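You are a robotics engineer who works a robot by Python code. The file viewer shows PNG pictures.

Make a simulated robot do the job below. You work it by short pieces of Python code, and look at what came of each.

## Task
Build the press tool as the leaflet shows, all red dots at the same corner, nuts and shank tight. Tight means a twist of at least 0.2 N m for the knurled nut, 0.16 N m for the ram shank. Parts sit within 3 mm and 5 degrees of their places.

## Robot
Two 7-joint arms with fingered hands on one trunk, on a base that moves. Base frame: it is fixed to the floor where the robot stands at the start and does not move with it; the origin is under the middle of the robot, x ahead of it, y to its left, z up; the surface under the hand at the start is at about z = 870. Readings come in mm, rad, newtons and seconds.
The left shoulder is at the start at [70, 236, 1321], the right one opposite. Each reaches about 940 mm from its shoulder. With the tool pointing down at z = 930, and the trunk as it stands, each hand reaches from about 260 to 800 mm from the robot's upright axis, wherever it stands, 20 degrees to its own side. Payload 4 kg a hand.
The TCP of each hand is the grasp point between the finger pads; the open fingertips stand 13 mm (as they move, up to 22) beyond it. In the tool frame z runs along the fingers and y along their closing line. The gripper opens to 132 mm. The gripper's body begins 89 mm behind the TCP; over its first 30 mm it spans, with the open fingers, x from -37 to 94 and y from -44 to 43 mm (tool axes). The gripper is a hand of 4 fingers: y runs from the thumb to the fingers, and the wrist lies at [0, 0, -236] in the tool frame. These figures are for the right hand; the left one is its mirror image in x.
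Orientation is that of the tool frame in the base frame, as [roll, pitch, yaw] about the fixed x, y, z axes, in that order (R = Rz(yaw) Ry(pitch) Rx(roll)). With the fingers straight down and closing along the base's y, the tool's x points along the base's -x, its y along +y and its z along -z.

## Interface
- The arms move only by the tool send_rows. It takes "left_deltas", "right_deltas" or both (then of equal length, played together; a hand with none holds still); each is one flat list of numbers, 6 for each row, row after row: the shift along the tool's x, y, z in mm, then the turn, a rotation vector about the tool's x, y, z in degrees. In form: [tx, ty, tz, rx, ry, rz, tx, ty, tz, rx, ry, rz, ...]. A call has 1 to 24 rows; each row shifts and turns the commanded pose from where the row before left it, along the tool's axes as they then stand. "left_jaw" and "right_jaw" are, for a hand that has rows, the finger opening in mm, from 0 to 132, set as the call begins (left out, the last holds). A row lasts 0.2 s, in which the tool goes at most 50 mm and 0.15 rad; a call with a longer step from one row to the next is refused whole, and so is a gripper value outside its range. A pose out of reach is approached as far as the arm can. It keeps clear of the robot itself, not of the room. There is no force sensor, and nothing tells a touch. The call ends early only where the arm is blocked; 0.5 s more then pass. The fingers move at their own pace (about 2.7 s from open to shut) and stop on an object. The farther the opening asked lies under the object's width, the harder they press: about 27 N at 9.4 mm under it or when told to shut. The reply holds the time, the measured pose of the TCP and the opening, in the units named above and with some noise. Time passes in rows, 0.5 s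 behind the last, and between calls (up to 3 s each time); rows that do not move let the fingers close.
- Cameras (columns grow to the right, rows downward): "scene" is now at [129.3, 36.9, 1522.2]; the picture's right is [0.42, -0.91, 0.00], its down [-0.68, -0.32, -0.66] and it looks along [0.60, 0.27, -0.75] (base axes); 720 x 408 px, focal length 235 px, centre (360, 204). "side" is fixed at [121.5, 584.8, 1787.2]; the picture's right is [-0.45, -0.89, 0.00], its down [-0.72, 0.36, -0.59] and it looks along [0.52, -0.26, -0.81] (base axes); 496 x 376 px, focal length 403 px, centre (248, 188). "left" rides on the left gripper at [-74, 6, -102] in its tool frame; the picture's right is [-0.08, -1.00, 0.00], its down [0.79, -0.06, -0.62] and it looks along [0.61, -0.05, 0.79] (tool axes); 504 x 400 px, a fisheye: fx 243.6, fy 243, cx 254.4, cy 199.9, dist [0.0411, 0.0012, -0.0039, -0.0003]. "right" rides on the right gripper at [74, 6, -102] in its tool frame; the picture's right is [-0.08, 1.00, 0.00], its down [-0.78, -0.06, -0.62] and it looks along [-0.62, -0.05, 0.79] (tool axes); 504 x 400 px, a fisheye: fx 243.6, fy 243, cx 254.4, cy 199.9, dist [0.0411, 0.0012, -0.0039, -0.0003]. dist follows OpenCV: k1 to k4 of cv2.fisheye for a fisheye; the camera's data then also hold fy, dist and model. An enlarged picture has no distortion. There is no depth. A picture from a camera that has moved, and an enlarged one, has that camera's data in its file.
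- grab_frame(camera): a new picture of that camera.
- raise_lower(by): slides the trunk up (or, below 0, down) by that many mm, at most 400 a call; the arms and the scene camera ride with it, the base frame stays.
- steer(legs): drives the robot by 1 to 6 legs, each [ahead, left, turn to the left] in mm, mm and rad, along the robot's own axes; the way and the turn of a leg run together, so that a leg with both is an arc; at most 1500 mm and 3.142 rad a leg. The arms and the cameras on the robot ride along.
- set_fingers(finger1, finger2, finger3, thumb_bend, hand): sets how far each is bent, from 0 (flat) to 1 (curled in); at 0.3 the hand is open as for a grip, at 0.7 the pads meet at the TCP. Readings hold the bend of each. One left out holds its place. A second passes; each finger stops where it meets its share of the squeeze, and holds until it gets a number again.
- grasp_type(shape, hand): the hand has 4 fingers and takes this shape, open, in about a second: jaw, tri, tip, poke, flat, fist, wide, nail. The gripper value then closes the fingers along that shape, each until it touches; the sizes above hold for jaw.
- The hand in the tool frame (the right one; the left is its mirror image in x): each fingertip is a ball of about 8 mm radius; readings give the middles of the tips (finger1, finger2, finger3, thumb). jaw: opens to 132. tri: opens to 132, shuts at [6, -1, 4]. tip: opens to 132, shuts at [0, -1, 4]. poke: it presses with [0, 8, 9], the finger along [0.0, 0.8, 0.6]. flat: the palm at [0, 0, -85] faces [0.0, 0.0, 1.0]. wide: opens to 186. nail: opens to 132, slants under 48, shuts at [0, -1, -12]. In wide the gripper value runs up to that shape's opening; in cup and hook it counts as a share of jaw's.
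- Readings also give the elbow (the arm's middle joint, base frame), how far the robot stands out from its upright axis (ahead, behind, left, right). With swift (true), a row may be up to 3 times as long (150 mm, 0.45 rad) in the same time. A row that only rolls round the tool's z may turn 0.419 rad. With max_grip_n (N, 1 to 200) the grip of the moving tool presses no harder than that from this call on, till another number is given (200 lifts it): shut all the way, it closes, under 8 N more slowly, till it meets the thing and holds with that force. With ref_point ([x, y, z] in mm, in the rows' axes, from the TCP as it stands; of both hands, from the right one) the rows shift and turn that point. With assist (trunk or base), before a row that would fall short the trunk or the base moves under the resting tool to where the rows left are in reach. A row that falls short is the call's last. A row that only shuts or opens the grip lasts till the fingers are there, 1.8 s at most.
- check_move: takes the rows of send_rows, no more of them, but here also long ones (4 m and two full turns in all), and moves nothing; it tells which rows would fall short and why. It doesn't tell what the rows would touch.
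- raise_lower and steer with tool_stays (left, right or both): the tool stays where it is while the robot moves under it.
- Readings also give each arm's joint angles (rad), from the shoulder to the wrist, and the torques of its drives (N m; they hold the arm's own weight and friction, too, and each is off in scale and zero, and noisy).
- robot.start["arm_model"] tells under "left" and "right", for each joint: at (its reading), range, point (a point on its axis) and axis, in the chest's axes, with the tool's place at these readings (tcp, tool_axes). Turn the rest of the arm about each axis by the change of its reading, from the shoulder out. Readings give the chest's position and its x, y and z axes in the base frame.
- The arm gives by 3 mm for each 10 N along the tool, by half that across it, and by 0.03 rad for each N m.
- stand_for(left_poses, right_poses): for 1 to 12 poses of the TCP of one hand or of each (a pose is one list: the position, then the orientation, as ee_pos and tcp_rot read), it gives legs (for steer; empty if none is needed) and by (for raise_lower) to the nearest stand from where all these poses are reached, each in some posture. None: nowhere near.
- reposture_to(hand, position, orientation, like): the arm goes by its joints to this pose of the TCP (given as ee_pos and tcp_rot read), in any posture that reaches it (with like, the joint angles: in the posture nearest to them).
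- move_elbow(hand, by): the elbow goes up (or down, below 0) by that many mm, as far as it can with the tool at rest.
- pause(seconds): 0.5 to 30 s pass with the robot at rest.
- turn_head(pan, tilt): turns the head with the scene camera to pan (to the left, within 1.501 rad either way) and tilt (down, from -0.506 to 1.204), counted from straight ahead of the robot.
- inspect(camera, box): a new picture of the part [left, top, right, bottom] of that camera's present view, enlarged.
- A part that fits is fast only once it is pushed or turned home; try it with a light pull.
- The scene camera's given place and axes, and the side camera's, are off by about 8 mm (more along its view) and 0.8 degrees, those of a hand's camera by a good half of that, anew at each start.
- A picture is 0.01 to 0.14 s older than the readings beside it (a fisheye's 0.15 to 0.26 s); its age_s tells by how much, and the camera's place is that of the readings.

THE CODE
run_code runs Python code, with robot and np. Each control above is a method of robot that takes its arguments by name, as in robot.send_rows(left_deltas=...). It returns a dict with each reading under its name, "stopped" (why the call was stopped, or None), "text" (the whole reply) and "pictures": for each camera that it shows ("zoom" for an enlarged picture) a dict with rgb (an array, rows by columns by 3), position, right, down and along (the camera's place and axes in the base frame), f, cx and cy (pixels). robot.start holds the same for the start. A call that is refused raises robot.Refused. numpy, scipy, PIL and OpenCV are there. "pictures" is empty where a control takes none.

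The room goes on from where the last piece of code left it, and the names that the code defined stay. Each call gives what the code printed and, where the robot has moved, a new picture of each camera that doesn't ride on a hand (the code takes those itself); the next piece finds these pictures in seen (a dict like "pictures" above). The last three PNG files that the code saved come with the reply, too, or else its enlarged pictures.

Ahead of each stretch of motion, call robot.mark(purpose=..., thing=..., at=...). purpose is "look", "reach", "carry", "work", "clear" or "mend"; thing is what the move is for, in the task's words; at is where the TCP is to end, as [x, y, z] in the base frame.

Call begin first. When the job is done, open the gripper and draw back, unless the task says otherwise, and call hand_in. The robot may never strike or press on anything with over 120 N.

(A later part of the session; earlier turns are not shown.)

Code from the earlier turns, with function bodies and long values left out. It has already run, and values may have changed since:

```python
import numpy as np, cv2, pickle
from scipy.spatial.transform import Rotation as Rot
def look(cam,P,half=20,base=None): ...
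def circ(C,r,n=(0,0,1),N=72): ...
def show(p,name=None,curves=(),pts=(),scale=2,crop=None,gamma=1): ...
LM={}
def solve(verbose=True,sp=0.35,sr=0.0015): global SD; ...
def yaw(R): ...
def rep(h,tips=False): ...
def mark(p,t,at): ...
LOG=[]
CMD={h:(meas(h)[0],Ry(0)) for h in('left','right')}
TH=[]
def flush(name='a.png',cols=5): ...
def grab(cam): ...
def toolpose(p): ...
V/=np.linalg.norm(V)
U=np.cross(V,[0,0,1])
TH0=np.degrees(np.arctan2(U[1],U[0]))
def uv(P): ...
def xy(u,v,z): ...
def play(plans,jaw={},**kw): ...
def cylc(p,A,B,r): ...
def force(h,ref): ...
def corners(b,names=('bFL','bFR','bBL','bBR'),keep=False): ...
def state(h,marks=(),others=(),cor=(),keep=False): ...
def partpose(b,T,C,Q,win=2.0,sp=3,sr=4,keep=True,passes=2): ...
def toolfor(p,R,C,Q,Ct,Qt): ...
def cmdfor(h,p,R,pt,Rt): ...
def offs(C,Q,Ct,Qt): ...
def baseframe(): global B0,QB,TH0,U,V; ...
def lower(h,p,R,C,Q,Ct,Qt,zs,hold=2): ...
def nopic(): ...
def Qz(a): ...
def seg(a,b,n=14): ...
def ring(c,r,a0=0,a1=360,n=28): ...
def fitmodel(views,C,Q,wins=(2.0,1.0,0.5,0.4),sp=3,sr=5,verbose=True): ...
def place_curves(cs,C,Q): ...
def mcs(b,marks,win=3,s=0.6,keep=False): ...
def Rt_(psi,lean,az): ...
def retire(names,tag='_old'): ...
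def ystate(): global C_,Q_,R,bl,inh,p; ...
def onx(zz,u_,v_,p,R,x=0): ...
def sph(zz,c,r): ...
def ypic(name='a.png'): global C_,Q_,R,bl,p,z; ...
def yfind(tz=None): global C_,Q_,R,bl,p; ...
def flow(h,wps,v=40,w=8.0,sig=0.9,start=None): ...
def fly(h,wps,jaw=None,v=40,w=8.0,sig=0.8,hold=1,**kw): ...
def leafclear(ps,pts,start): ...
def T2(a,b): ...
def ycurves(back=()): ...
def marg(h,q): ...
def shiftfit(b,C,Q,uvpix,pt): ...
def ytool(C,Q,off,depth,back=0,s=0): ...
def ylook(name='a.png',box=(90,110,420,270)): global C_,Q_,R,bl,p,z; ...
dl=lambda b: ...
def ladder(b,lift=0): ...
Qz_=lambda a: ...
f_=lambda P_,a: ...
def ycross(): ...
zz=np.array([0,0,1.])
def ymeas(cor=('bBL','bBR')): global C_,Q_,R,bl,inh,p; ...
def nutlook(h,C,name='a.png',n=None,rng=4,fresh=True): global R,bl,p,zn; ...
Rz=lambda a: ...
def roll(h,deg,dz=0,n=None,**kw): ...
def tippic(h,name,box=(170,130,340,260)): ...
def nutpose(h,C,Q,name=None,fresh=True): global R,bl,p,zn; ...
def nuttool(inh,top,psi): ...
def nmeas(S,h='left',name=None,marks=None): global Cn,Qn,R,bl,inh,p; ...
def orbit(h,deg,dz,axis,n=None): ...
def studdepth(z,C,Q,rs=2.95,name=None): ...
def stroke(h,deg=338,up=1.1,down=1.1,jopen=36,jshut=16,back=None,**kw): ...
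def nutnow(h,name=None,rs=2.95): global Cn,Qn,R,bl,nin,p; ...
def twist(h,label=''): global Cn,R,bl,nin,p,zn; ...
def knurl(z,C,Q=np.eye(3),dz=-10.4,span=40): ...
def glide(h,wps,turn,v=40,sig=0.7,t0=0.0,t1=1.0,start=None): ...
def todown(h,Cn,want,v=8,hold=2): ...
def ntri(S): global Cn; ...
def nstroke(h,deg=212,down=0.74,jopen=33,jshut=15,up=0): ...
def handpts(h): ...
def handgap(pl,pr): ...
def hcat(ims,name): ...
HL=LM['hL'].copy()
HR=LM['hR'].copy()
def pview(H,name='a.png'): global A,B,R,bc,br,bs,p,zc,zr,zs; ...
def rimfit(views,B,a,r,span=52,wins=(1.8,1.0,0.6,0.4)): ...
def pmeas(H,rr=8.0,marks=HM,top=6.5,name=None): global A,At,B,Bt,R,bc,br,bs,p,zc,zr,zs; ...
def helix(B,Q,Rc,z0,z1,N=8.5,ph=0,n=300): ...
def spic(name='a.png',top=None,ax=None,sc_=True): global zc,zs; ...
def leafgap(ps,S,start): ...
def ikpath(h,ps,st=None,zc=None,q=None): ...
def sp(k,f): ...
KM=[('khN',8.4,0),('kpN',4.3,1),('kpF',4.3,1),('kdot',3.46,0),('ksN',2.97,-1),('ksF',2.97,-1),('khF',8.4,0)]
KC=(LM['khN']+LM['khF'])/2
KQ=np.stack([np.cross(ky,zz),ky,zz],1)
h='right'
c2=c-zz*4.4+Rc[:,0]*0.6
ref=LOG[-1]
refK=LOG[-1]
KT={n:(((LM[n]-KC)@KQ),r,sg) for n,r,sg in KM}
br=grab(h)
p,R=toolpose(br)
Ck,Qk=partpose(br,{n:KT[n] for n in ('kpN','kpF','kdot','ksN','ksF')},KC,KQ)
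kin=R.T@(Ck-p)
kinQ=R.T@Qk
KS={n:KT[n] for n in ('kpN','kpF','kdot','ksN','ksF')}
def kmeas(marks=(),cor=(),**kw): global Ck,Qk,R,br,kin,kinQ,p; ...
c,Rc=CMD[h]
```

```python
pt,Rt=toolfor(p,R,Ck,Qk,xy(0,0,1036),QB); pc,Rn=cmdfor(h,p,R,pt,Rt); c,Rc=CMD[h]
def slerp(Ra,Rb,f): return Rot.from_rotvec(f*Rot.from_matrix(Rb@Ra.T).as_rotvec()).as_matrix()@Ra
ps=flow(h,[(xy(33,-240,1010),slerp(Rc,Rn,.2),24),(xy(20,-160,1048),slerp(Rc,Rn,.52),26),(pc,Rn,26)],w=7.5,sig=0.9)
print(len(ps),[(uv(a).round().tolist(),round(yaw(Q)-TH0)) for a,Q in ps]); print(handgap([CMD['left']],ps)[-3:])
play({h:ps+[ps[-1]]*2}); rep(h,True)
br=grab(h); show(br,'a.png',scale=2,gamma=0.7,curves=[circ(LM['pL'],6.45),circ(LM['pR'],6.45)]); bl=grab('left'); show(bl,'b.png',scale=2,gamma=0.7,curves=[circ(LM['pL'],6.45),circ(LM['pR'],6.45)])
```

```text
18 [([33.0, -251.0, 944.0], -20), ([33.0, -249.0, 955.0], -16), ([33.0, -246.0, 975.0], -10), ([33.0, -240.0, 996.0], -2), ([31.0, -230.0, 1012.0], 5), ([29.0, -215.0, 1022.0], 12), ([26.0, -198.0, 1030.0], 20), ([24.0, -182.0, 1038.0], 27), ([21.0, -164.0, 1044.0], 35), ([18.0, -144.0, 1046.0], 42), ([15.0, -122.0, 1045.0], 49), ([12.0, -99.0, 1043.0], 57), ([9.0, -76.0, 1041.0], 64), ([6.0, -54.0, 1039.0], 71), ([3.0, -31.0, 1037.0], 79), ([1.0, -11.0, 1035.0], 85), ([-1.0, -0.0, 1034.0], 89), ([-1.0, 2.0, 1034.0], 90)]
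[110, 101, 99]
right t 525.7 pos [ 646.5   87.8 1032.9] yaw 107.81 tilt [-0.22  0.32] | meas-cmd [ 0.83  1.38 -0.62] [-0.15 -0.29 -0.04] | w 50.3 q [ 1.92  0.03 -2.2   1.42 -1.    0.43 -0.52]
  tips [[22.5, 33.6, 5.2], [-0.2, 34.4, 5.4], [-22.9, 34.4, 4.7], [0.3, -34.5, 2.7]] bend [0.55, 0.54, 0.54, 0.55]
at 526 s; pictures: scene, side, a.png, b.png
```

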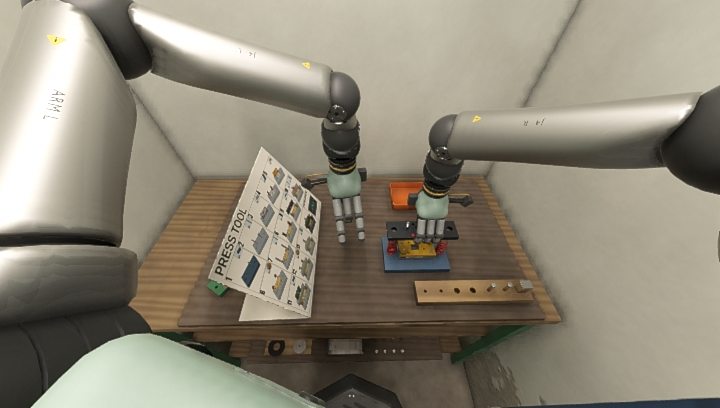

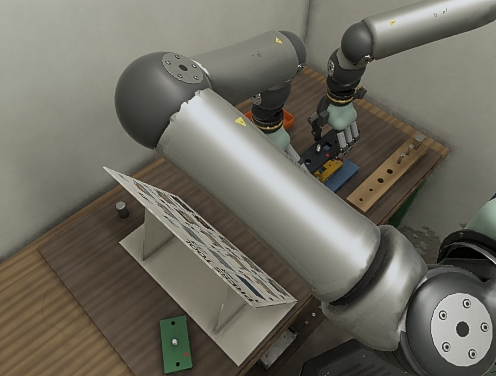

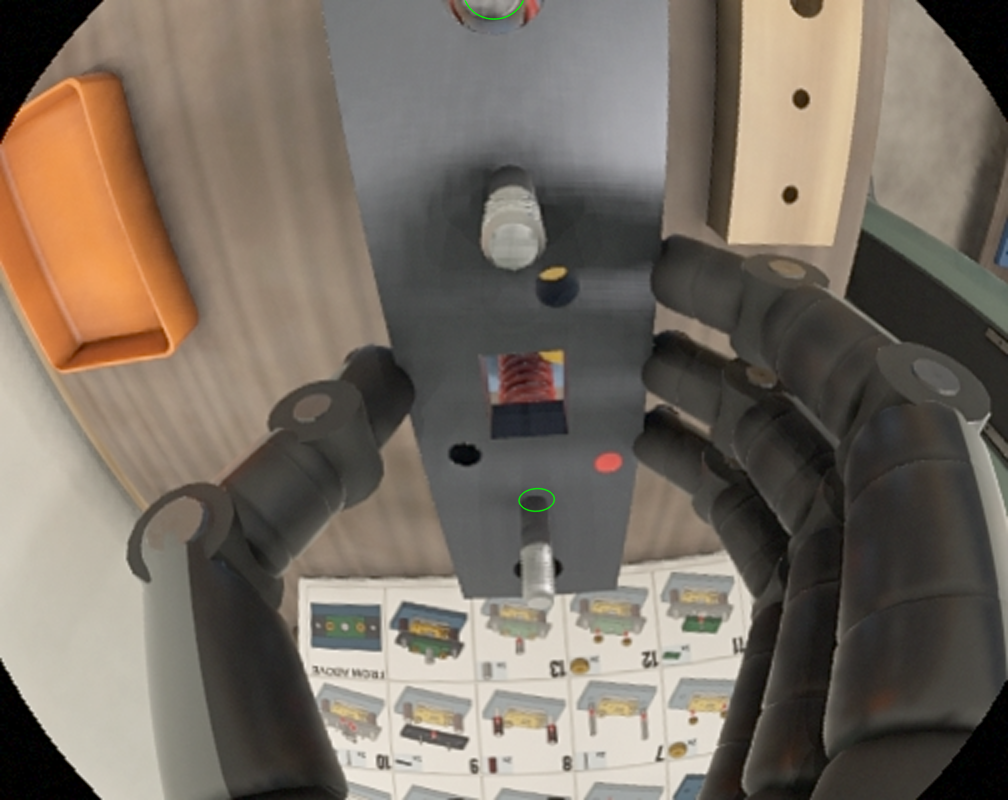

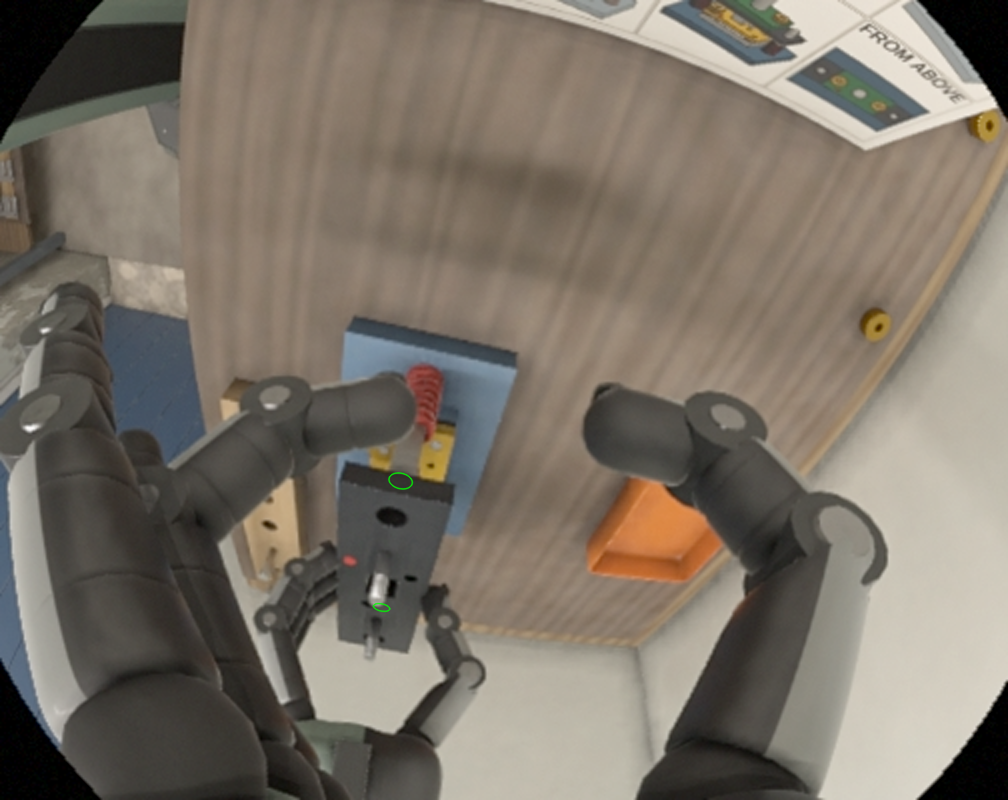

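```python
kmeas()
bl,pl_,Rl=state('left',[],cor=('bFL','bBL'),keep=True); sc=grab('scene'); corners(sc,('bFL','bFR','bBL'),True); solve(False); flush('c.png')
zl=look('left',[Ck+Qk@[0,90,0],Ck+Qk@[0,-90,0],HL],25,bl); zc=look('scene',[Ck+Qk@[0,97,0],Ck+Qk@[0,-97,0],HL,HR],12,sc)
KH=78.17; KL=97.0; KW=28.0
csl=[ring([0,KH,0],8.4),ring([-20.03,28.09,0],3.48),ring([16.54,22.08,0],4.3),seg([-KW,92,0],[-KW,40,0]),seg([KW,92,0],[KW,20,0]),seg([KW,-20,0],[KW,-92,0]),seg([-KW,-40,0],[-KW,-92,0]),seg([-24,KL,-14],[24,KL,-14]),seg([-24,KL,0],[24,KL,0])]
csc=[ring([0,KH,0],8.4),ring([0,-KH,0],8.4),seg([KW,92,0],[KW,50,0]),seg([KW,-60,0],[KW,-92,0]),seg([-24,KL,0],[24,KL,0]),seg([-24,-KL,0],[24,-KL,0]),seg([-KW,92,-14],[-KW,55,-14]),seg([-KW,-92,-14],[-KW,-55,-14])]
offs(Ck,Qk,xy(0,0,1036),QB)
C1,Q1=fitmodel([(zl,csl),(zc,csc)],Ck,Qk,sp=1.5,sr=0.4); offs(C1,Q1,xy(0,0,1036),QB)
show(zl,'a.png',scale=2,gamma=0.6,curves=place_curves(csl,C1,Q1)+cylc(zl,LM['pL'],HL+zz*60,8)); show(zc,'b.png',scale=2,gamma=0.6,curves=place_curves(csc,C1,Q1)+cylc(zc,LM['pL'],HL+zz*60,8)+cylc(zc,LM['pR'],HR+zz*60,8))
```

```text
right 
true [ 646.5   87.8 1032.9] uv [   0.15    3.42 1032.9 ] true-read [0. 0. 0.] rot [-0.06 -0.04  0.04] cam [ 63.56   1.51 -87.75]
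part [('kpN', 4.38, 0.03), ('kpF', 4.29, 0.04), ('kdot', 3.45, 0.05), ('ksN', 3.04, 0.02), ('ksF', 3.13, 0.03)] sd [0.05 0.12 0.15] [0.12 0.09 0.05]
in tool [ 0.1  -0.04 -0.97] turn in grip [ 0.04  0.3  -0.03] uv [   0.19    3.32 1033.87]
left 
left bFL(-0.1,-0.3) bBL(0.6,-0.2)
true [ 601.81  295.53 1086.11] uv [  22.2   214.75 1086.11] true-read [-0.09 -0.17 -0.59] rot [0.01 0.21 0.04] cam [-68.96   2.91 -94.17]
scene bFL(-0.0,0.2) ~bFR(-0.4,-0.2) ~bBL(0.0,0.1)
part off: u 0.19 v 3.32 z -2.13 | about u -0.62 v -0.18 z -0.21
model inl 0.93 n 308 sd [0.02 0.05 0.04] [0.03 0.08 0.01]
part off: u -0.69 v 2.25 z -3.18 | about u -0.49 v 0.08 z -0.28
at 526 s; pictures: c.png, a.png, b.png
```

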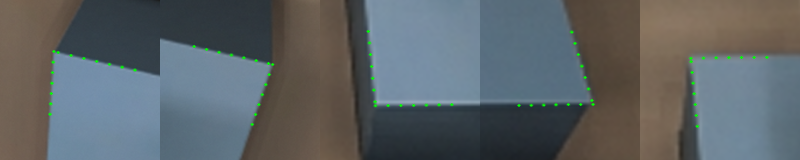

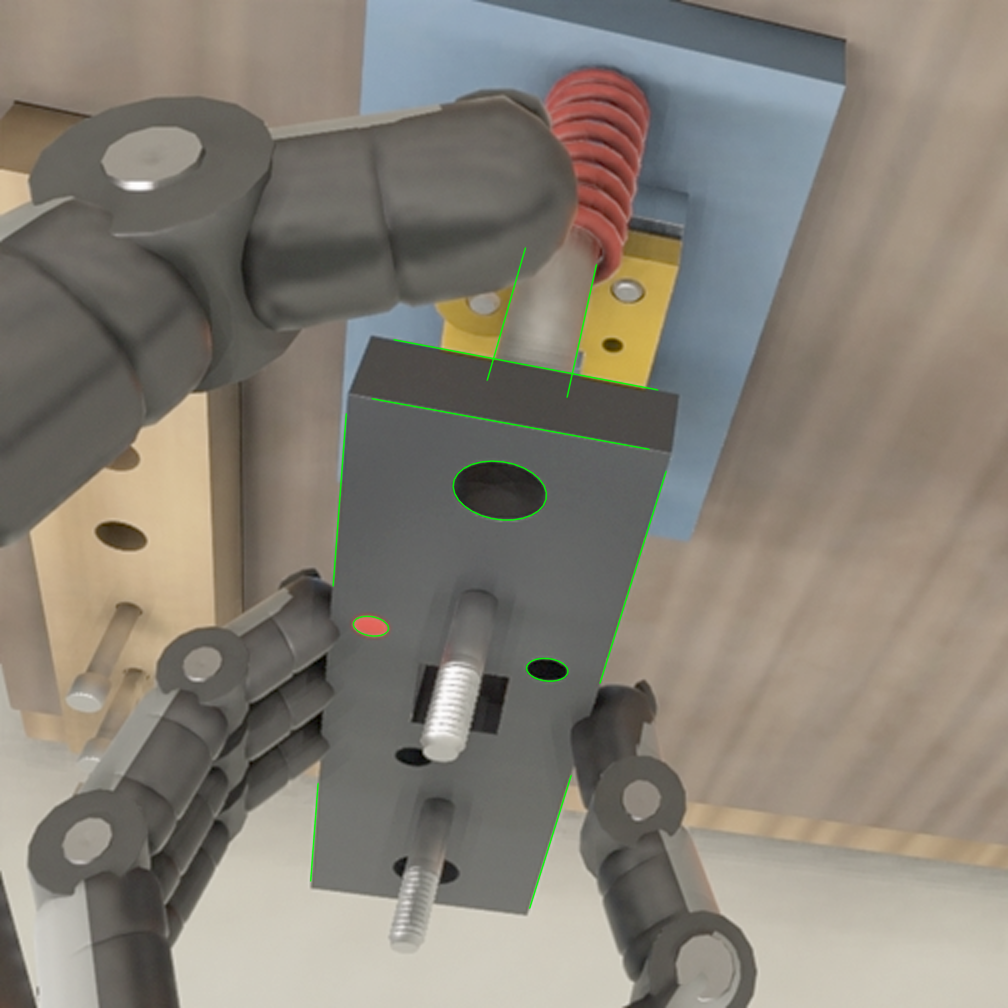

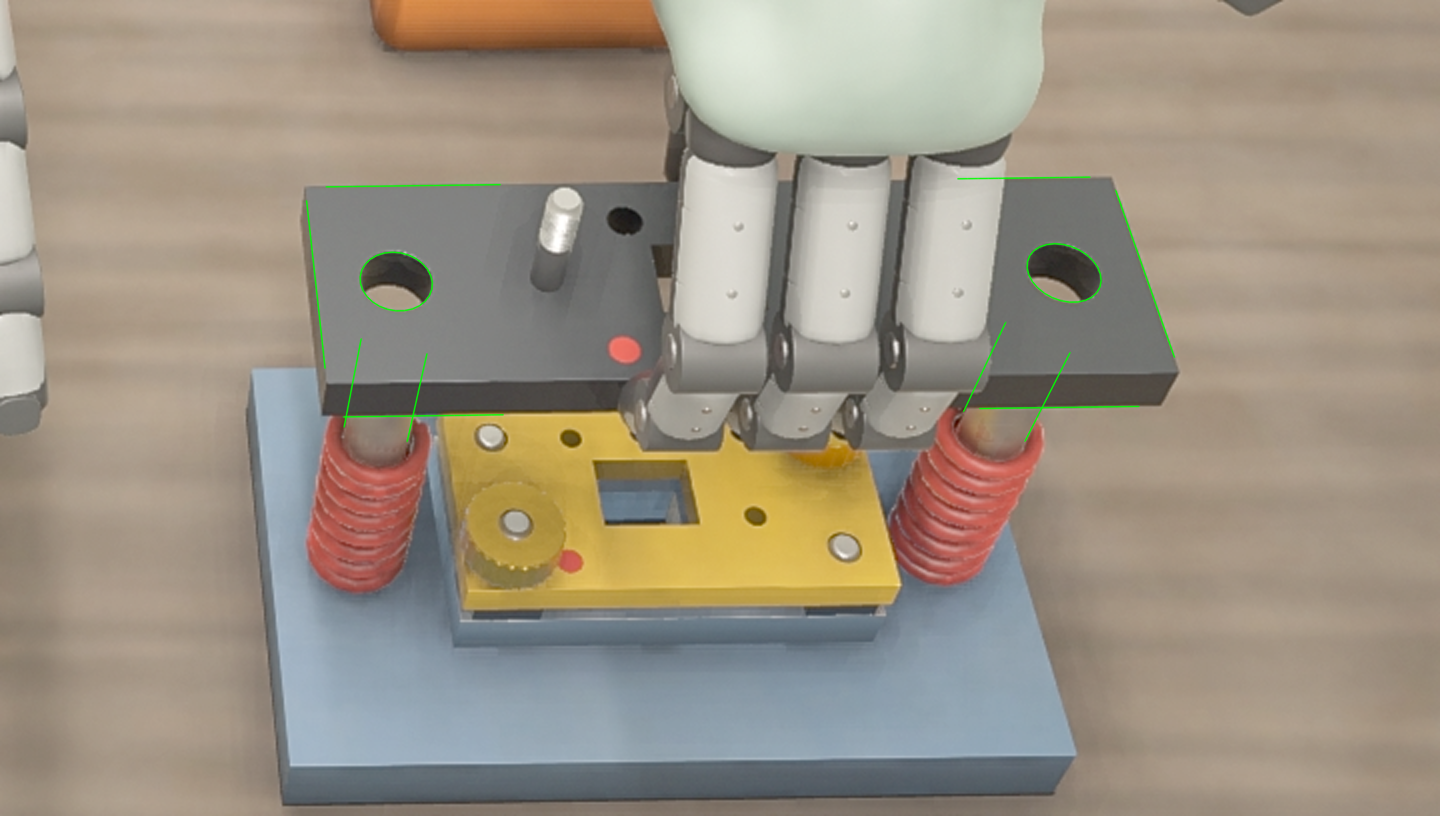

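```python
def kworld(C,Q,pic=True,scs=None):
    global zl,zc
    zl=look('left',[C+Q@[0,90,0],C+Q@[0,-90,0],HL],25,bl); zc=look('scene',[C+Q@[0,97,0],C+Q@[0,-97,0],HL,HR],12,sc)
    C1,Q1=fitmodel([(zl,csl),(zc,scs or csc)],C,Q,sp=1.5,sr=0.4); offs(C1,Q1,xy(0,0,1000),QB)
    if pic: show(zc,'b.png',scale=1.6,gamma=0.6,curves=place_curves(csc,C1,Q1)+[circ(LM['pL'],6.45),circ(LM['pR'],6.45)])
    return C1,Q1
def kmove(C,Q,zs,hold=2,du=0,dv=0):
    "square the held part up from its measured world pose; tool pose follows from the grip"
    Rt=Q@kinQ.T; pt=C-Rt@kin
    lower(h,pt,Rt,C,Q,xy(du,dv,0),QB,zs,hold)
Ck,Qk=C1,Q1
kmove(Ck,Qk,[1029,1024.5,1022.5],hold=2)
Ck,Qk=kworld(xy(0,0,1022.5),QB)
br=grab(h); show(br,'a.png',scale=2,gamma=0.7,crop=(300,0,750,300))
```

```text
right t 526.8 pos [ 647.3   83.7 1022.5] yaw 108.21 tilt [0.17 0.58] | meas-cmd [ 0.28 -0.8  -0.7 ] [-0.24 -0.11  0.08] | w 50.3 q [ 1.9   0.03 -2.21  1.41 -0.99  0.43 -0.54]
force [0.16 0.68 0.74]
model inl 0.80 n 299 sd [0.03 0.08 0.06] [0.04 0.08 0.02]
part off: u -0.59 v -0.29 z 21.65 | about u -0.30 v 0.01 z 0.23
at 527 s; pictures: scene, side, b.png, a.png
```

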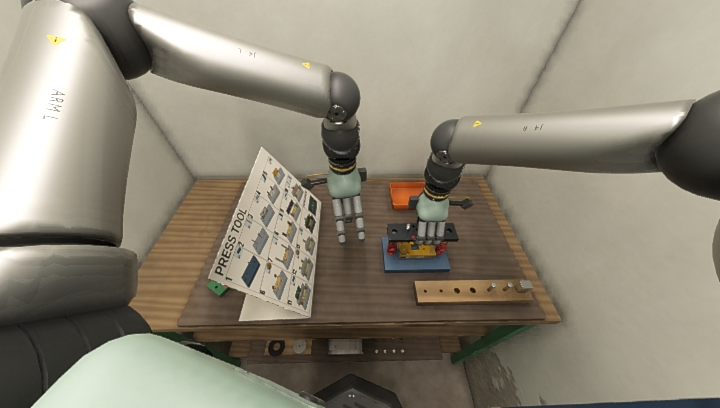

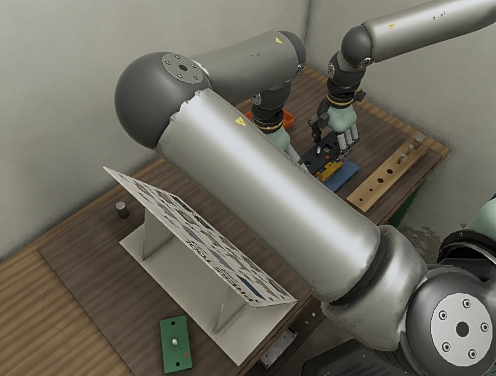

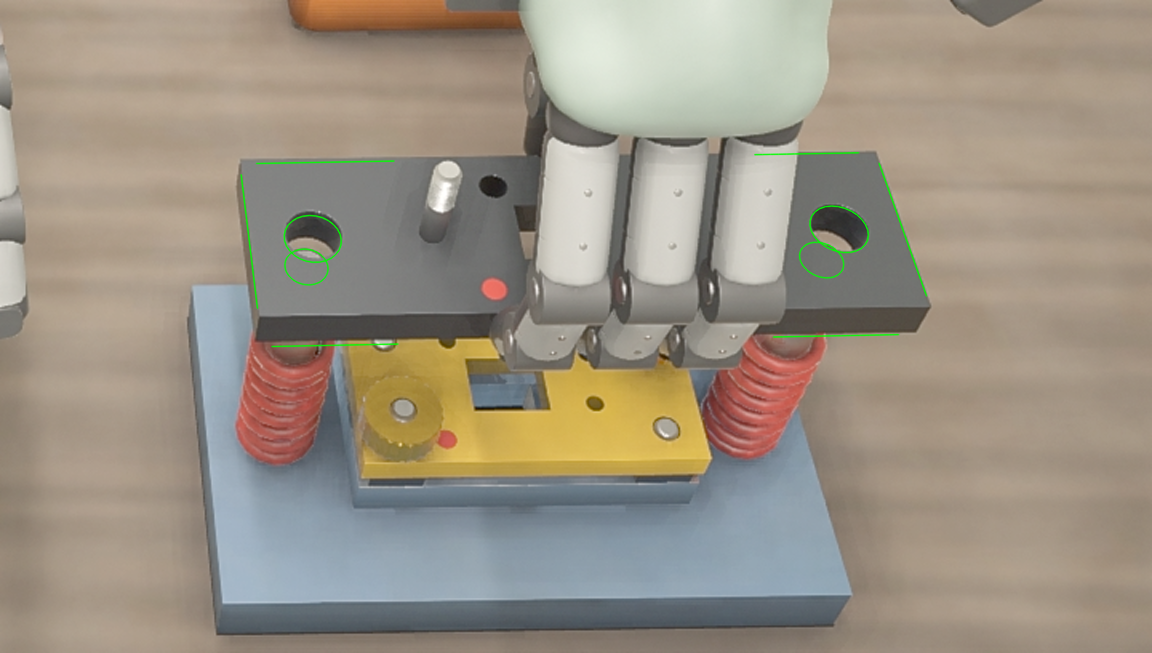

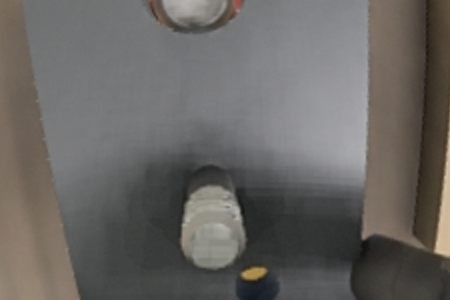

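```python
def kworld(C,Q,pic=True):
    global zl,zc,bl,sc
    bl=grab('left'); corners(bl,('bFL','bBL')); sc=grab('scene'); corners(sc,('bFL','bFR','bBL')); solve(False)
    zl=look('left',[C+Q@[0,90,0],C+Q@[0,-90,0],HL],25,bl); zc=look('scene',[C+Q@[0,97,0],C+Q@[0,-97,0],HL,HR],12,sc)
    C1,Q1=fitmodel([(zl,csl),(zc,csc)],C,Q,sp=1.5,sr=0.4); offs(C1,Q1,xy(0,0,1000),QB)
    if pic:
        show(zc,'b.png',scale=1.6,gamma=0.6,curves=place_curves(csc,C1,Q1)+[circ(LM['pL'],6.45),circ(LM['pR'],6.45)])
        show(zl,'a.png',scale=1.6,gamma=0.6,curves=place_curves(csl,C1,Q1)+cylc(zl,LM['pL'],HL+zz*60,8))
    return C1,Q1
Ck,Qk=kworld(xy(0,0,1022.5),QB)
```

```text
left bFL(-0.4,1.5) bBL(-0.7,1.4)
scene bFL(-0.0,0.2) ~bFR(-0.4,-0.1) ~bBL(0.1,0.1)
model inl 0.91 n 306 sd [0.03 0.06 0.05] [0.04 0.08 0.02]
part off: u -0.51 v -0.47 z 22.61 | about u -0.00 v 0.15 z 0.17
at 527 s; pictures: b.png, a.png
```

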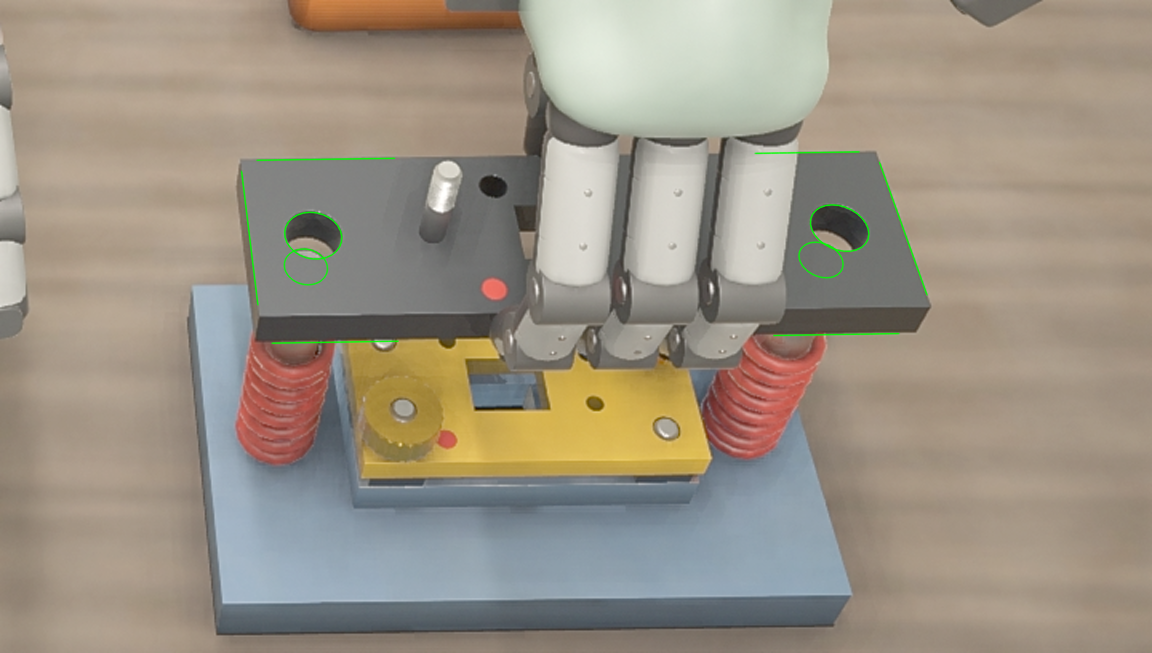

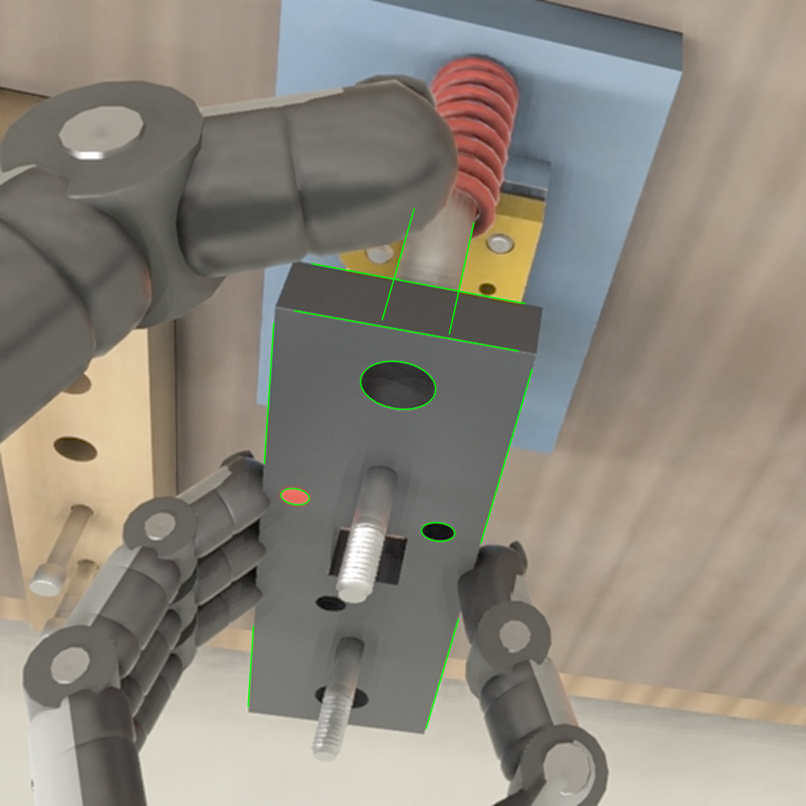

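```python
refF=LOG[-1]
kmove(Ck,Qk,[1021.3,1019,1016.5,1014,1011,1008],hold=1)
Ck,Qk=kworld(xy(0,0,1008),QB); kmeas()
```

```text
right t 528.3 pos [ 648.6   86.8 1007.9] yaw 108.21 tilt [0.17 0.58] | meas-cmd [ 1.24  1.7  -0.68] [-0.29  0.02  0.25] | w 50.3 q [ 1.87  0.02 -2.22  1.39 -0.98  0.41 -0.54]
force [0.11 0.06 0.14]
left bFL(-0.6,1.6) bBL(-0.9,1.5)
scene bFL(-0.1,0.2) ~bFR(-0.5,-0.1) ~bBL(0.2,0.2)
model inl 0.86 n 300 sd [0.03 0.08 0.05] [0.05 0.08 0.02]
part off: u 0.40 v 0.37 z 9.87 | about u -0.00 v 0.33 z 0.13
right 
true [ 648.6   86.8 1007.9] uv [   1.84    1.81 1007.9 ] true-read [-0.  0. -0.] rot [-0.14  0.01  0.  ] cam [ 63.57   1.51 -87.75]
part [('kpN', 4.39, 0.05), ('kpF', 4.3, 0.03), ('kdot', 3.45, 0.03), ('ksN', 3.04, 0.02)] sd [0.06 0.15 0.22] [0.13 0.12 0.06]
in tool [ 0.08 -0.02 -0.83] turn in grip [-0.06  0.05  0.05] uv [   1.87    1.73 1008.73]
at 528 s; pictures: scene, side, b.png, a.png
```

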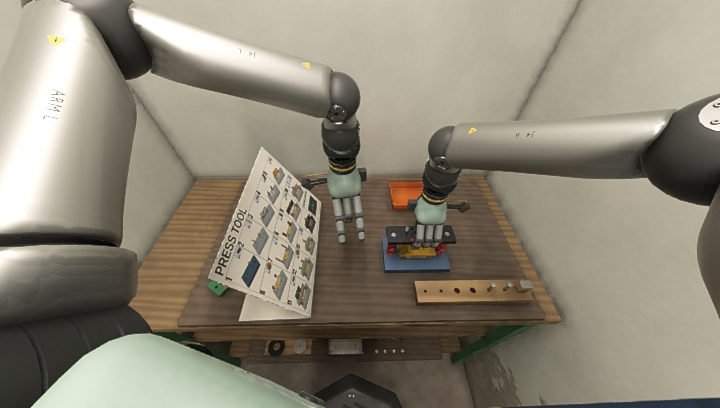

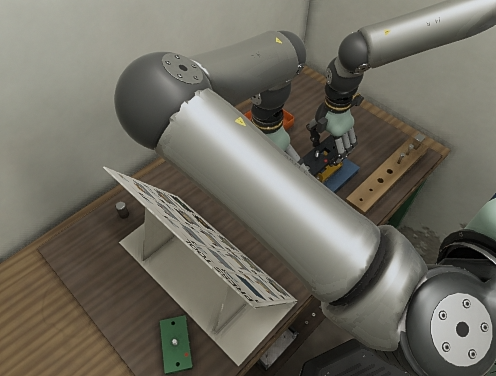

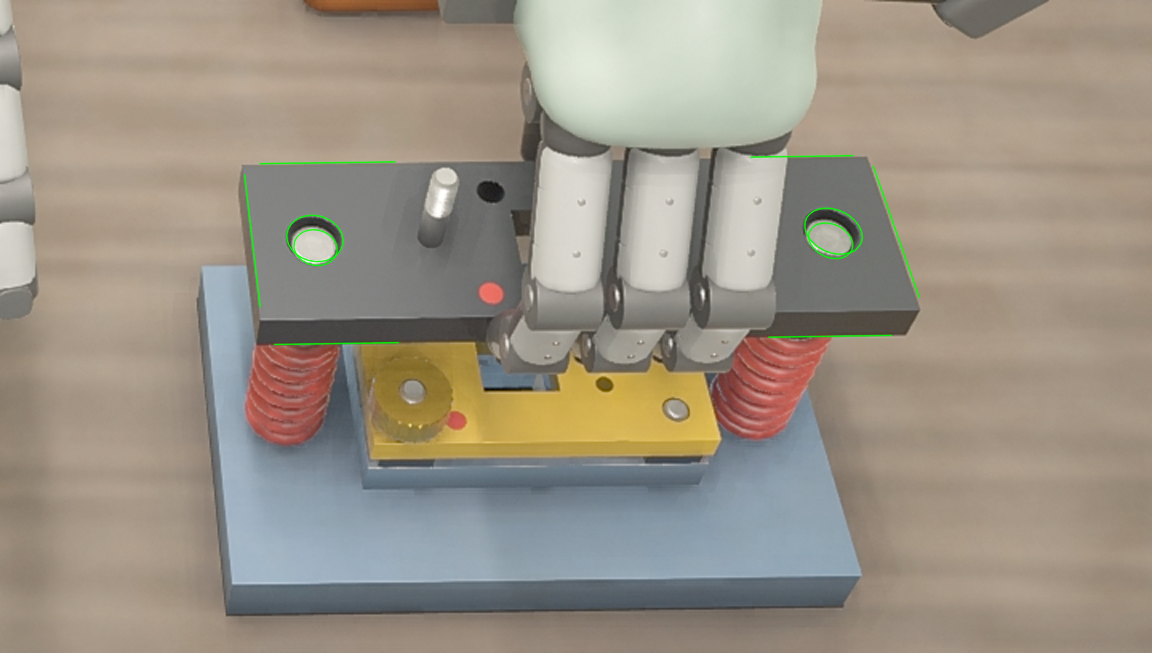

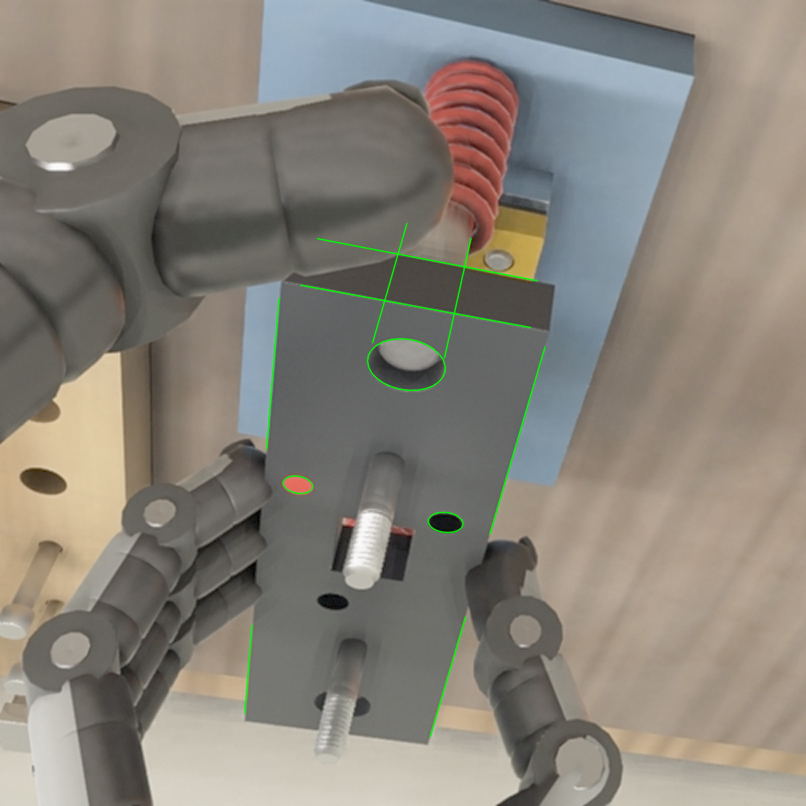

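```python
c,Rc=CMD[h]; d=-0.25*U-0.25*V
mark('carry','punch holder',xy(0,0,977))
play({h:[(c+d-zz*k,Rc) for k in (4,10,16,22,27,30,31.5,31.5)]}); rep(h,True); print(force(h,refF))
Ck,Qk=kworld(xy(0,0,978.5),QB); kmeas()
```

```text
right t 530.0 pos [649.3  83.9 980.8] yaw 108.21 tilt [0.17 0.58] | meas-cmd [ 2.1  -0.89  3.72] [-0.29  0.02  0.25] | w 50.3 q [ 1.81  0.01 -2.24  1.36 -0.95  0.38 -0.55]
  tips [[22.5, 33.6, 5.2], [-0.2, 34.4, 5.4], [-22.9, 34.4, 4.7], [0.3, -34.5, 2.7]] bend [0.55, 0.54, 0.54, 0.55]
[ 0.67  1.64 -8.58]
left bFL(-1.5,0.2) bBL(-1.3,0.2)
scene bFL(-0.0,0.3) ~bFR(0.1,0.0) ~bBL(-0.1,0.2)
model inl 0.91 n 307 sd [0.02 0.06 0.05] [0.04 0.08 0.02]
part off: u 0.11 v -0.20 z -19.51 | about u -0.09 v 0.24 z 0.25
right 
true [649.3  83.9 980.8] uv [  1.6   -1.16 980.8 ] true-read [0. 0. 0.] rot [ 0.02 -0.02  0.05] cam [ 63.57   1.5  -87.76]
part [('kpN', 4.39, 0.04), ('kpF', 4.3, 0.02), ('kdot', 3.45, 0.03), ('ksN', 3.04, 0.02), ('ksF', 2.97, 0.01)] sd [0.05 0.12 0.15] [0.12 0.09 0.05]
in tool [-0.    0.02 -1.01] turn in grip [-0.14 -0.05 -0.01] uv [  1.59  -1.17 981.81]
at 530 s; pictures: scene, side, b.png, a.png
```

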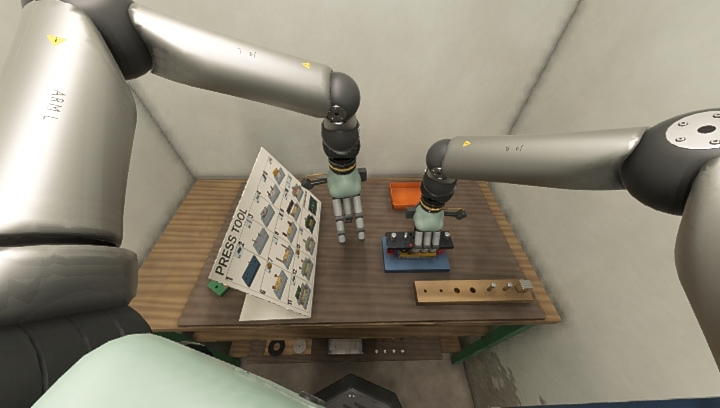

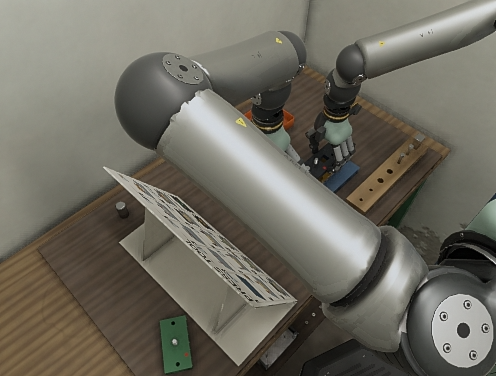

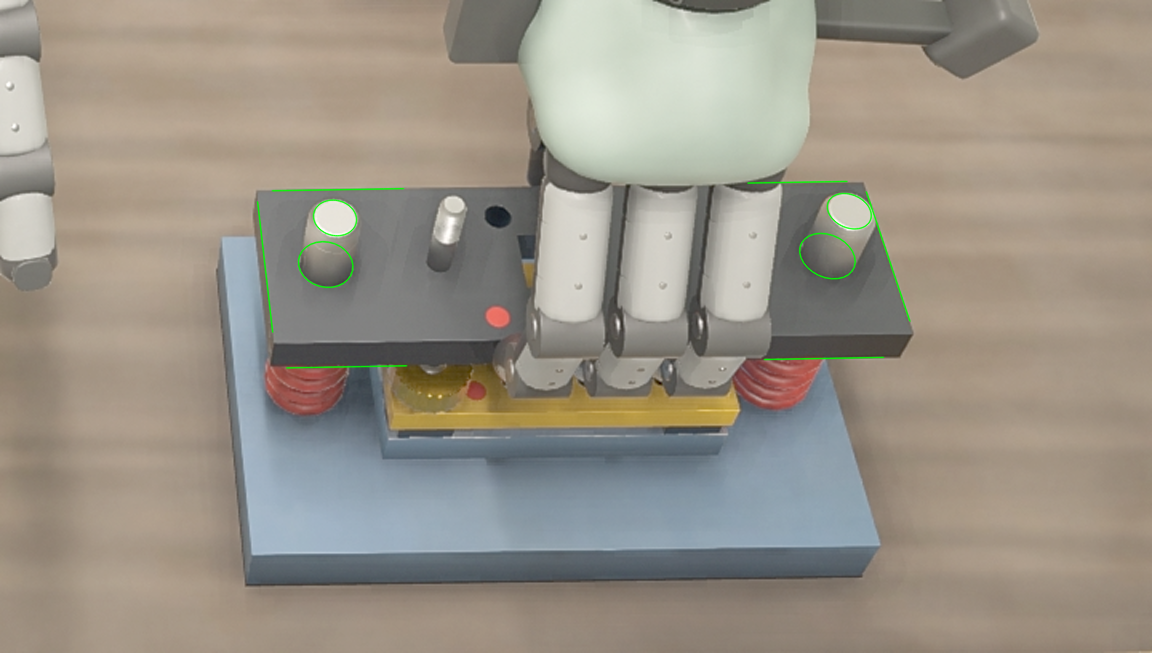

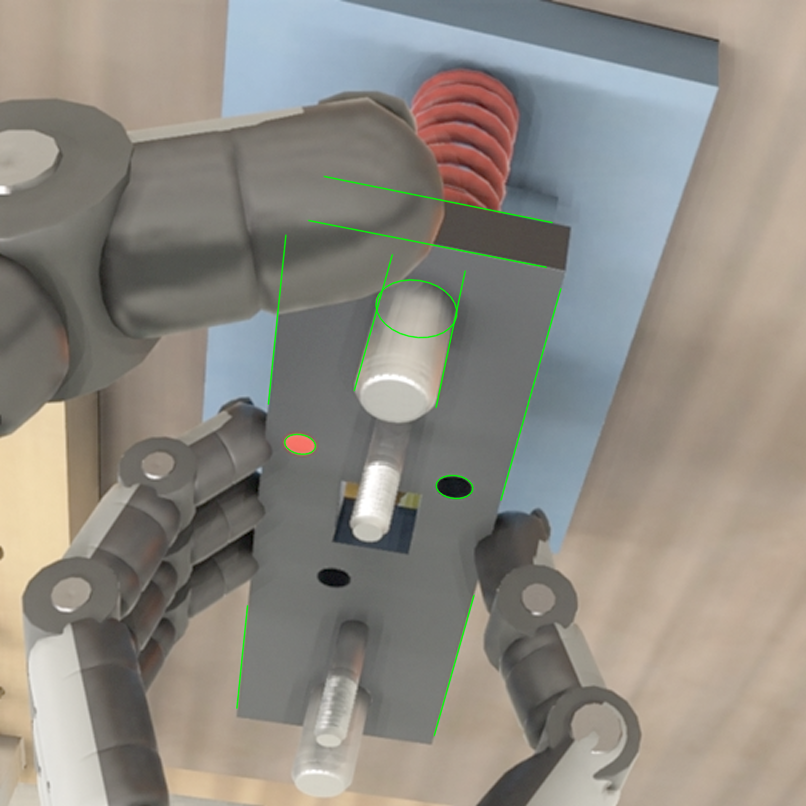

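```python
KC2,KQ2=Ck.copy(),Qk.copy()
sc=grab('scene'); print(uv(LM['pu1']),uv(LM['pu2']))
z1=look('scene',[xy(-129,-175,912),xy(-129,-300,950)],18,sc); show(z1,'a.png',scale=2,gamma=0.8,pts=[LM['pu1'],LM['pu2']])
bl=grab('left'); z2=look('left',[xy(-129,-175,912),xy(-129,-300,950)],25,bl); show(z2,'b.png',scale=1.8,gamma=0.8)
br=grab('right'); show(br,'c.png',scale=2)
```

```text
[-128.25 -187.3   947.86] [-129.36 -231.28  947.85]
at 530 s; pictures: a.png, b.png, c.png
```

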